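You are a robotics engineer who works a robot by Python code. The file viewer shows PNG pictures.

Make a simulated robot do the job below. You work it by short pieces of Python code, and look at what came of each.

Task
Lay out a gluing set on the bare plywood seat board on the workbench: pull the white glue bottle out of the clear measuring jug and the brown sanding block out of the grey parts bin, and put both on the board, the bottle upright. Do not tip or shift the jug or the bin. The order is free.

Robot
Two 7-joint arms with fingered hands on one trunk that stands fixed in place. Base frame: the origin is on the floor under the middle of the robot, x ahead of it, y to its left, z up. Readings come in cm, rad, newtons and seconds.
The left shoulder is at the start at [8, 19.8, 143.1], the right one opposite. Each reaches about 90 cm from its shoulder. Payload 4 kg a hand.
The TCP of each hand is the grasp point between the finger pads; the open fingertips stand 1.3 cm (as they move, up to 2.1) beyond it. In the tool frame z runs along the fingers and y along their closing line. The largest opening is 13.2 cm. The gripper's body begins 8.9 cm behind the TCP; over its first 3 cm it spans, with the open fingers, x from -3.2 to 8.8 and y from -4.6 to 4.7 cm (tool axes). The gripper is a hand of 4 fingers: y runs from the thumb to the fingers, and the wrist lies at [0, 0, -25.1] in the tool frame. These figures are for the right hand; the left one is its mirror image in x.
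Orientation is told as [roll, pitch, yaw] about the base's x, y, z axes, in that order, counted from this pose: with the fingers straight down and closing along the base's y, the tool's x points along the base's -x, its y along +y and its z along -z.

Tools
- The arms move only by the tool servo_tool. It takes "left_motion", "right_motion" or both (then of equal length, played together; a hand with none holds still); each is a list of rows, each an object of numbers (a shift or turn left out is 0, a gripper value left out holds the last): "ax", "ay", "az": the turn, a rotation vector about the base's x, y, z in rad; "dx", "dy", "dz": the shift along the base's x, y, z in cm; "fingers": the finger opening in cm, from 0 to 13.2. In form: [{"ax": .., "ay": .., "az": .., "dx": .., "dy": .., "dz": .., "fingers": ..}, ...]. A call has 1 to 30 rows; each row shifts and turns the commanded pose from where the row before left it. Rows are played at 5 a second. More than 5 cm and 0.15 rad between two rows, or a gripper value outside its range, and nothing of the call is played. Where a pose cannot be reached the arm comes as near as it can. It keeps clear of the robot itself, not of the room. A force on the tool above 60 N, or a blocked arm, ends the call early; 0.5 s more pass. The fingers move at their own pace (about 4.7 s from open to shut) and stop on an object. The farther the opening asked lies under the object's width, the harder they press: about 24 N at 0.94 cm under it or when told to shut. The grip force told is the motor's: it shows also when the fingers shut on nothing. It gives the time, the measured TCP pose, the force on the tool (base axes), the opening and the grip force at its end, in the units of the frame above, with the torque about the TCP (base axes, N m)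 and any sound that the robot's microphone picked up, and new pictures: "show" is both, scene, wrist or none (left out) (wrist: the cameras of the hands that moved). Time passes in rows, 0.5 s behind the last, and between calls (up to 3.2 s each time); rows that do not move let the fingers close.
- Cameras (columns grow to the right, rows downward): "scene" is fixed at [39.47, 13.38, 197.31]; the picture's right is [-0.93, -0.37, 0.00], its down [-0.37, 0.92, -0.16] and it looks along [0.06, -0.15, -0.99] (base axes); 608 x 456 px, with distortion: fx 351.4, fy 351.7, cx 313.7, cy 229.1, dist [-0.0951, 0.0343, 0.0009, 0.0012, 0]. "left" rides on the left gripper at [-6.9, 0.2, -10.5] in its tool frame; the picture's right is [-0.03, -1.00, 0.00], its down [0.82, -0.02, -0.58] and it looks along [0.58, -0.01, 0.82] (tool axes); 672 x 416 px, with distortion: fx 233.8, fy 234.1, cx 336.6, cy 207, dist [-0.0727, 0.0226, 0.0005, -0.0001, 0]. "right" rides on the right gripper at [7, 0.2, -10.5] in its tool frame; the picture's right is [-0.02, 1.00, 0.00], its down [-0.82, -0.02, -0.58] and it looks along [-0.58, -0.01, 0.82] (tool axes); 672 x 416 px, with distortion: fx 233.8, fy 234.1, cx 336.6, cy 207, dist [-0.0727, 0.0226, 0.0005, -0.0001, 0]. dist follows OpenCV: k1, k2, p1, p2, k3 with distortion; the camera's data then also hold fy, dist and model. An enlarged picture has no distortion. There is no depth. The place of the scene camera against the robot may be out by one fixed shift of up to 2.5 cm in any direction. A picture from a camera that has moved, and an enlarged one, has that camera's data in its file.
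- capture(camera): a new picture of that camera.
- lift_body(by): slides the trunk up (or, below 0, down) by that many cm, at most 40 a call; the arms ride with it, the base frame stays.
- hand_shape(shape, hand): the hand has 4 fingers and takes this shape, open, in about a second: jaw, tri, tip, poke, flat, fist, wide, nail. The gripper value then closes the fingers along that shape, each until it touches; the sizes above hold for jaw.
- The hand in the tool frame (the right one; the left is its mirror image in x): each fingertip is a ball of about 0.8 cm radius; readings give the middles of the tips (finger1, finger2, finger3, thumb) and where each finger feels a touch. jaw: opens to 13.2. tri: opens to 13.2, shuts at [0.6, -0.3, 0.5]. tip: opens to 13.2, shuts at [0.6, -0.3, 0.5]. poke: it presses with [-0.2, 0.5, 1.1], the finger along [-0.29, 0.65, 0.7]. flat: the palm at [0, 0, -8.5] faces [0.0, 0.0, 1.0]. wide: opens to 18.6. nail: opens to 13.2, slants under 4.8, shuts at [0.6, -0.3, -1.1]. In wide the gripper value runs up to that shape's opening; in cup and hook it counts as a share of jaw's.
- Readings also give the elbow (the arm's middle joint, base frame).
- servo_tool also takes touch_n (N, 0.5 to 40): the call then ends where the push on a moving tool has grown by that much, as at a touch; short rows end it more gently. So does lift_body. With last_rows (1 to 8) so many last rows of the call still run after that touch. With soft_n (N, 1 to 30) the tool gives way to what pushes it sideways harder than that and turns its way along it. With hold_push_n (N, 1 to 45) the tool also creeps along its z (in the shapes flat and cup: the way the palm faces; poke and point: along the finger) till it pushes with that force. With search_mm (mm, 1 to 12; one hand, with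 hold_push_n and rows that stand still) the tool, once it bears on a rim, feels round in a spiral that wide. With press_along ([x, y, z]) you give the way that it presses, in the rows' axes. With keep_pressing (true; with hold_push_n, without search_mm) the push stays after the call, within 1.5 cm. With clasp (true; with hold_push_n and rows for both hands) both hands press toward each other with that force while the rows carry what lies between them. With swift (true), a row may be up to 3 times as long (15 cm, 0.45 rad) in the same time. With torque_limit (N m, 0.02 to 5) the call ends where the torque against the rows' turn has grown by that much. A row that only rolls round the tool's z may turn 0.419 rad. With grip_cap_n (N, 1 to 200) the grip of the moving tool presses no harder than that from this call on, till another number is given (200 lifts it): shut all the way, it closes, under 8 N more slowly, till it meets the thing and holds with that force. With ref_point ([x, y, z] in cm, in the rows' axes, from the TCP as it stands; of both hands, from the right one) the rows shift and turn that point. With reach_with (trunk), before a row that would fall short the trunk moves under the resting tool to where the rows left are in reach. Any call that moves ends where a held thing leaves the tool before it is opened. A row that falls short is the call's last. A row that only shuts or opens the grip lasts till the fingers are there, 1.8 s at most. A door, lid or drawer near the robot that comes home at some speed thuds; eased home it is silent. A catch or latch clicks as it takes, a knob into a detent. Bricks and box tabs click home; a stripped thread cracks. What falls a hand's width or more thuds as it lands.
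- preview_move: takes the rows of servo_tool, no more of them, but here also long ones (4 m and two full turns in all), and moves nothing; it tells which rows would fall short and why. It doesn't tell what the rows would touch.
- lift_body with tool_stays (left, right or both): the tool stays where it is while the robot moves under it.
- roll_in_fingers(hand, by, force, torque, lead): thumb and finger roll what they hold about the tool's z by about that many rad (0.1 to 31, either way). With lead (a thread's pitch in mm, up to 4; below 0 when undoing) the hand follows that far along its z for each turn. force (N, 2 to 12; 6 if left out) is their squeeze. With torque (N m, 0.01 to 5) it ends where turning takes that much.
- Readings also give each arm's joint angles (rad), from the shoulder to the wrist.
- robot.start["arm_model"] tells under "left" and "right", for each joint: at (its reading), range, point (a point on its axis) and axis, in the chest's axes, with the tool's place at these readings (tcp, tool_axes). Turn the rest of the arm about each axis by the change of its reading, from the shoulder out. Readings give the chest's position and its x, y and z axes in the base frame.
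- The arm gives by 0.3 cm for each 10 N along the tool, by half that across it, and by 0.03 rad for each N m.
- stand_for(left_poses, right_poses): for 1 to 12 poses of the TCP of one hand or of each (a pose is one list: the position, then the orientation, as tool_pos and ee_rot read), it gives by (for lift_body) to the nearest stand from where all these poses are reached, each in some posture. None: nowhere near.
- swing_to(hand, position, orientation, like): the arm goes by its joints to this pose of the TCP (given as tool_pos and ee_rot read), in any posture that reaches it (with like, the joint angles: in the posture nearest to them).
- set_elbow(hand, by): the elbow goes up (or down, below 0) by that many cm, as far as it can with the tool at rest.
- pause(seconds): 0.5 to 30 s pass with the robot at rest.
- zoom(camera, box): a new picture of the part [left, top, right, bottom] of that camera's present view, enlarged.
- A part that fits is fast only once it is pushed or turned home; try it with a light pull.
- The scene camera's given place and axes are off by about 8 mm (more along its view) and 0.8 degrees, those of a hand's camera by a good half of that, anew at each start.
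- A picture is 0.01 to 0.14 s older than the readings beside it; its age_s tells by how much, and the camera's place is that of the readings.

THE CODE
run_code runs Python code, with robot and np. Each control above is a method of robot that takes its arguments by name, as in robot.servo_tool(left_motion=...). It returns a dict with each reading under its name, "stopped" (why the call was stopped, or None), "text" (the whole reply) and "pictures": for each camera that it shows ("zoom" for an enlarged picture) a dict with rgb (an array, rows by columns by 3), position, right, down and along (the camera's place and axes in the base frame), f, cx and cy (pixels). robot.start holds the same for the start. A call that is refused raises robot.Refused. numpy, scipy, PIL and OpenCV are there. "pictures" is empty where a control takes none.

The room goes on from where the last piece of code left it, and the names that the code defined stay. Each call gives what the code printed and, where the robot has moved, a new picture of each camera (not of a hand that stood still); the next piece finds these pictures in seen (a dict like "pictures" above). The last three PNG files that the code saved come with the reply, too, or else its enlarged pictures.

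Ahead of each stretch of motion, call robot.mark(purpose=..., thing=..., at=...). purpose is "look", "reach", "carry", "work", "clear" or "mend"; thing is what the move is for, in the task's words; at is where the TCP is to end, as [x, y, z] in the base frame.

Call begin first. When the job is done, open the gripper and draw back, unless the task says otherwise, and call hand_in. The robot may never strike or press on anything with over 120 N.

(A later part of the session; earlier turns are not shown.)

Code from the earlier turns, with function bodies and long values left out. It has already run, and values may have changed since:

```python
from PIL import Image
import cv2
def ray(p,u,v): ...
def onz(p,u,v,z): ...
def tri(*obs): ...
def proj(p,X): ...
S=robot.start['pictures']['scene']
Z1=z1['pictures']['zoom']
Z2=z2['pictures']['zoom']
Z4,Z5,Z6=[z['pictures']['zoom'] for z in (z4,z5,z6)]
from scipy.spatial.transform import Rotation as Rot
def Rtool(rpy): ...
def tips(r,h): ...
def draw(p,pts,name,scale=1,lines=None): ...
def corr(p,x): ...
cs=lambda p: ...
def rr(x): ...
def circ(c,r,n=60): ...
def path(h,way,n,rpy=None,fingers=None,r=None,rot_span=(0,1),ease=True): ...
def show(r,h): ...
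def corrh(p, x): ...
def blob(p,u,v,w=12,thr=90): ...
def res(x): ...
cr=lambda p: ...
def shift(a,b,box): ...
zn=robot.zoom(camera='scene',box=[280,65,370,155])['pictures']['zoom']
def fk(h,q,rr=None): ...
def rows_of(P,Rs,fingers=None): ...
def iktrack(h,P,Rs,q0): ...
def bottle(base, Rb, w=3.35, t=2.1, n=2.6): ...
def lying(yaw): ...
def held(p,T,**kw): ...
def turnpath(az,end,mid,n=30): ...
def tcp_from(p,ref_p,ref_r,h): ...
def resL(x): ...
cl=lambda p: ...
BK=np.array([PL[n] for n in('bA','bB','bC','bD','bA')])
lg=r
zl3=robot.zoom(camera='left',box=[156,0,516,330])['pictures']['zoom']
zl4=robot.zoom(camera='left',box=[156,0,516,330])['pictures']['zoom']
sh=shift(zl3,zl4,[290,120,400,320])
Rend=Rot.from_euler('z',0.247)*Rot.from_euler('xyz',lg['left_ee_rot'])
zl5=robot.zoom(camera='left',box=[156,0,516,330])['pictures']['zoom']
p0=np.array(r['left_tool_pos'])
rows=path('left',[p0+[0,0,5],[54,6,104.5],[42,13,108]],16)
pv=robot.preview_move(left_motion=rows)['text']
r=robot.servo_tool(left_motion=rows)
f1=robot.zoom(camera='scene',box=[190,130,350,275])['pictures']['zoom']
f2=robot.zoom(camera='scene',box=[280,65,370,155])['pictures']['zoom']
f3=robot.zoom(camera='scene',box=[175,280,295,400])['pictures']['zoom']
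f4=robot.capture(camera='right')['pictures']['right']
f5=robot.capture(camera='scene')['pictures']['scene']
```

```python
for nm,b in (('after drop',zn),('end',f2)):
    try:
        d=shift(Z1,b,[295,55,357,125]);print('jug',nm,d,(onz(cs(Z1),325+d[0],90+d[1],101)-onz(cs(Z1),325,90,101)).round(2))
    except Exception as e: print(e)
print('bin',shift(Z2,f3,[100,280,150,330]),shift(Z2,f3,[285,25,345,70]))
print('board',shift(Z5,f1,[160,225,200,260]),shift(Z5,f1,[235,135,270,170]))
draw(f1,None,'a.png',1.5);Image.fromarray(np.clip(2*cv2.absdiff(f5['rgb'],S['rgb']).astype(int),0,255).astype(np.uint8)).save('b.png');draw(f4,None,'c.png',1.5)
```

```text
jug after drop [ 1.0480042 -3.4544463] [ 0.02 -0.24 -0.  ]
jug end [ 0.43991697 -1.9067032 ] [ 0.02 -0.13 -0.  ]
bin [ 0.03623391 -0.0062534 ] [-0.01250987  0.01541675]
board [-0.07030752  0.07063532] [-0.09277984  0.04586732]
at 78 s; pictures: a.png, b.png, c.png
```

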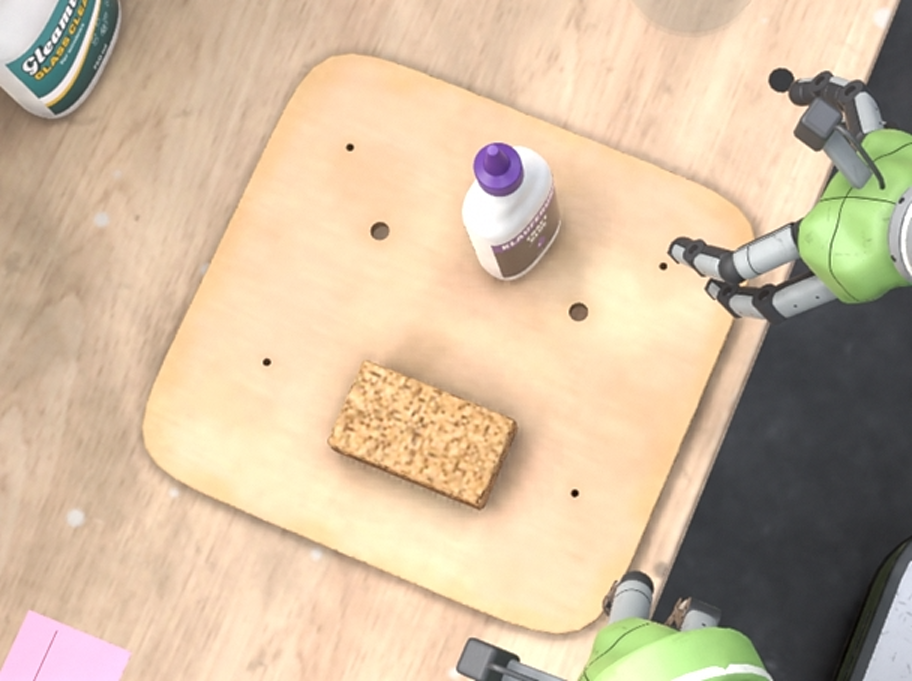

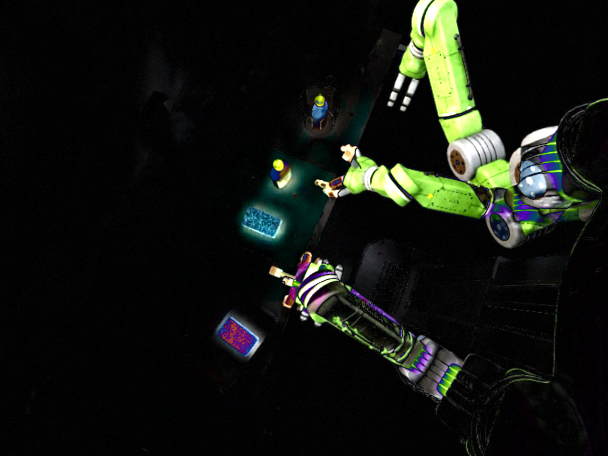

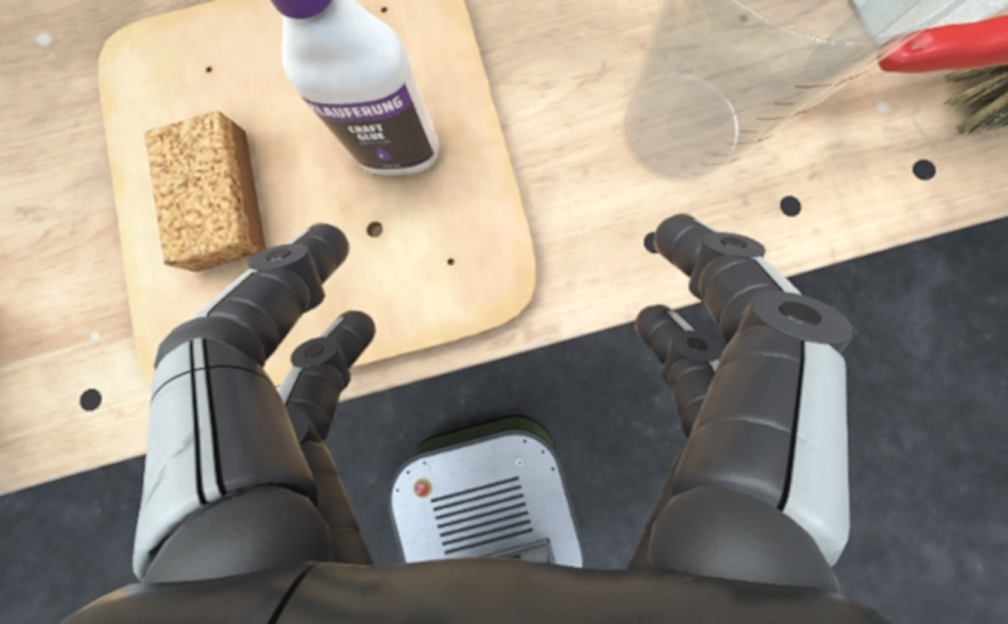

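Request:
hand_in()

```text
Handed in.
```

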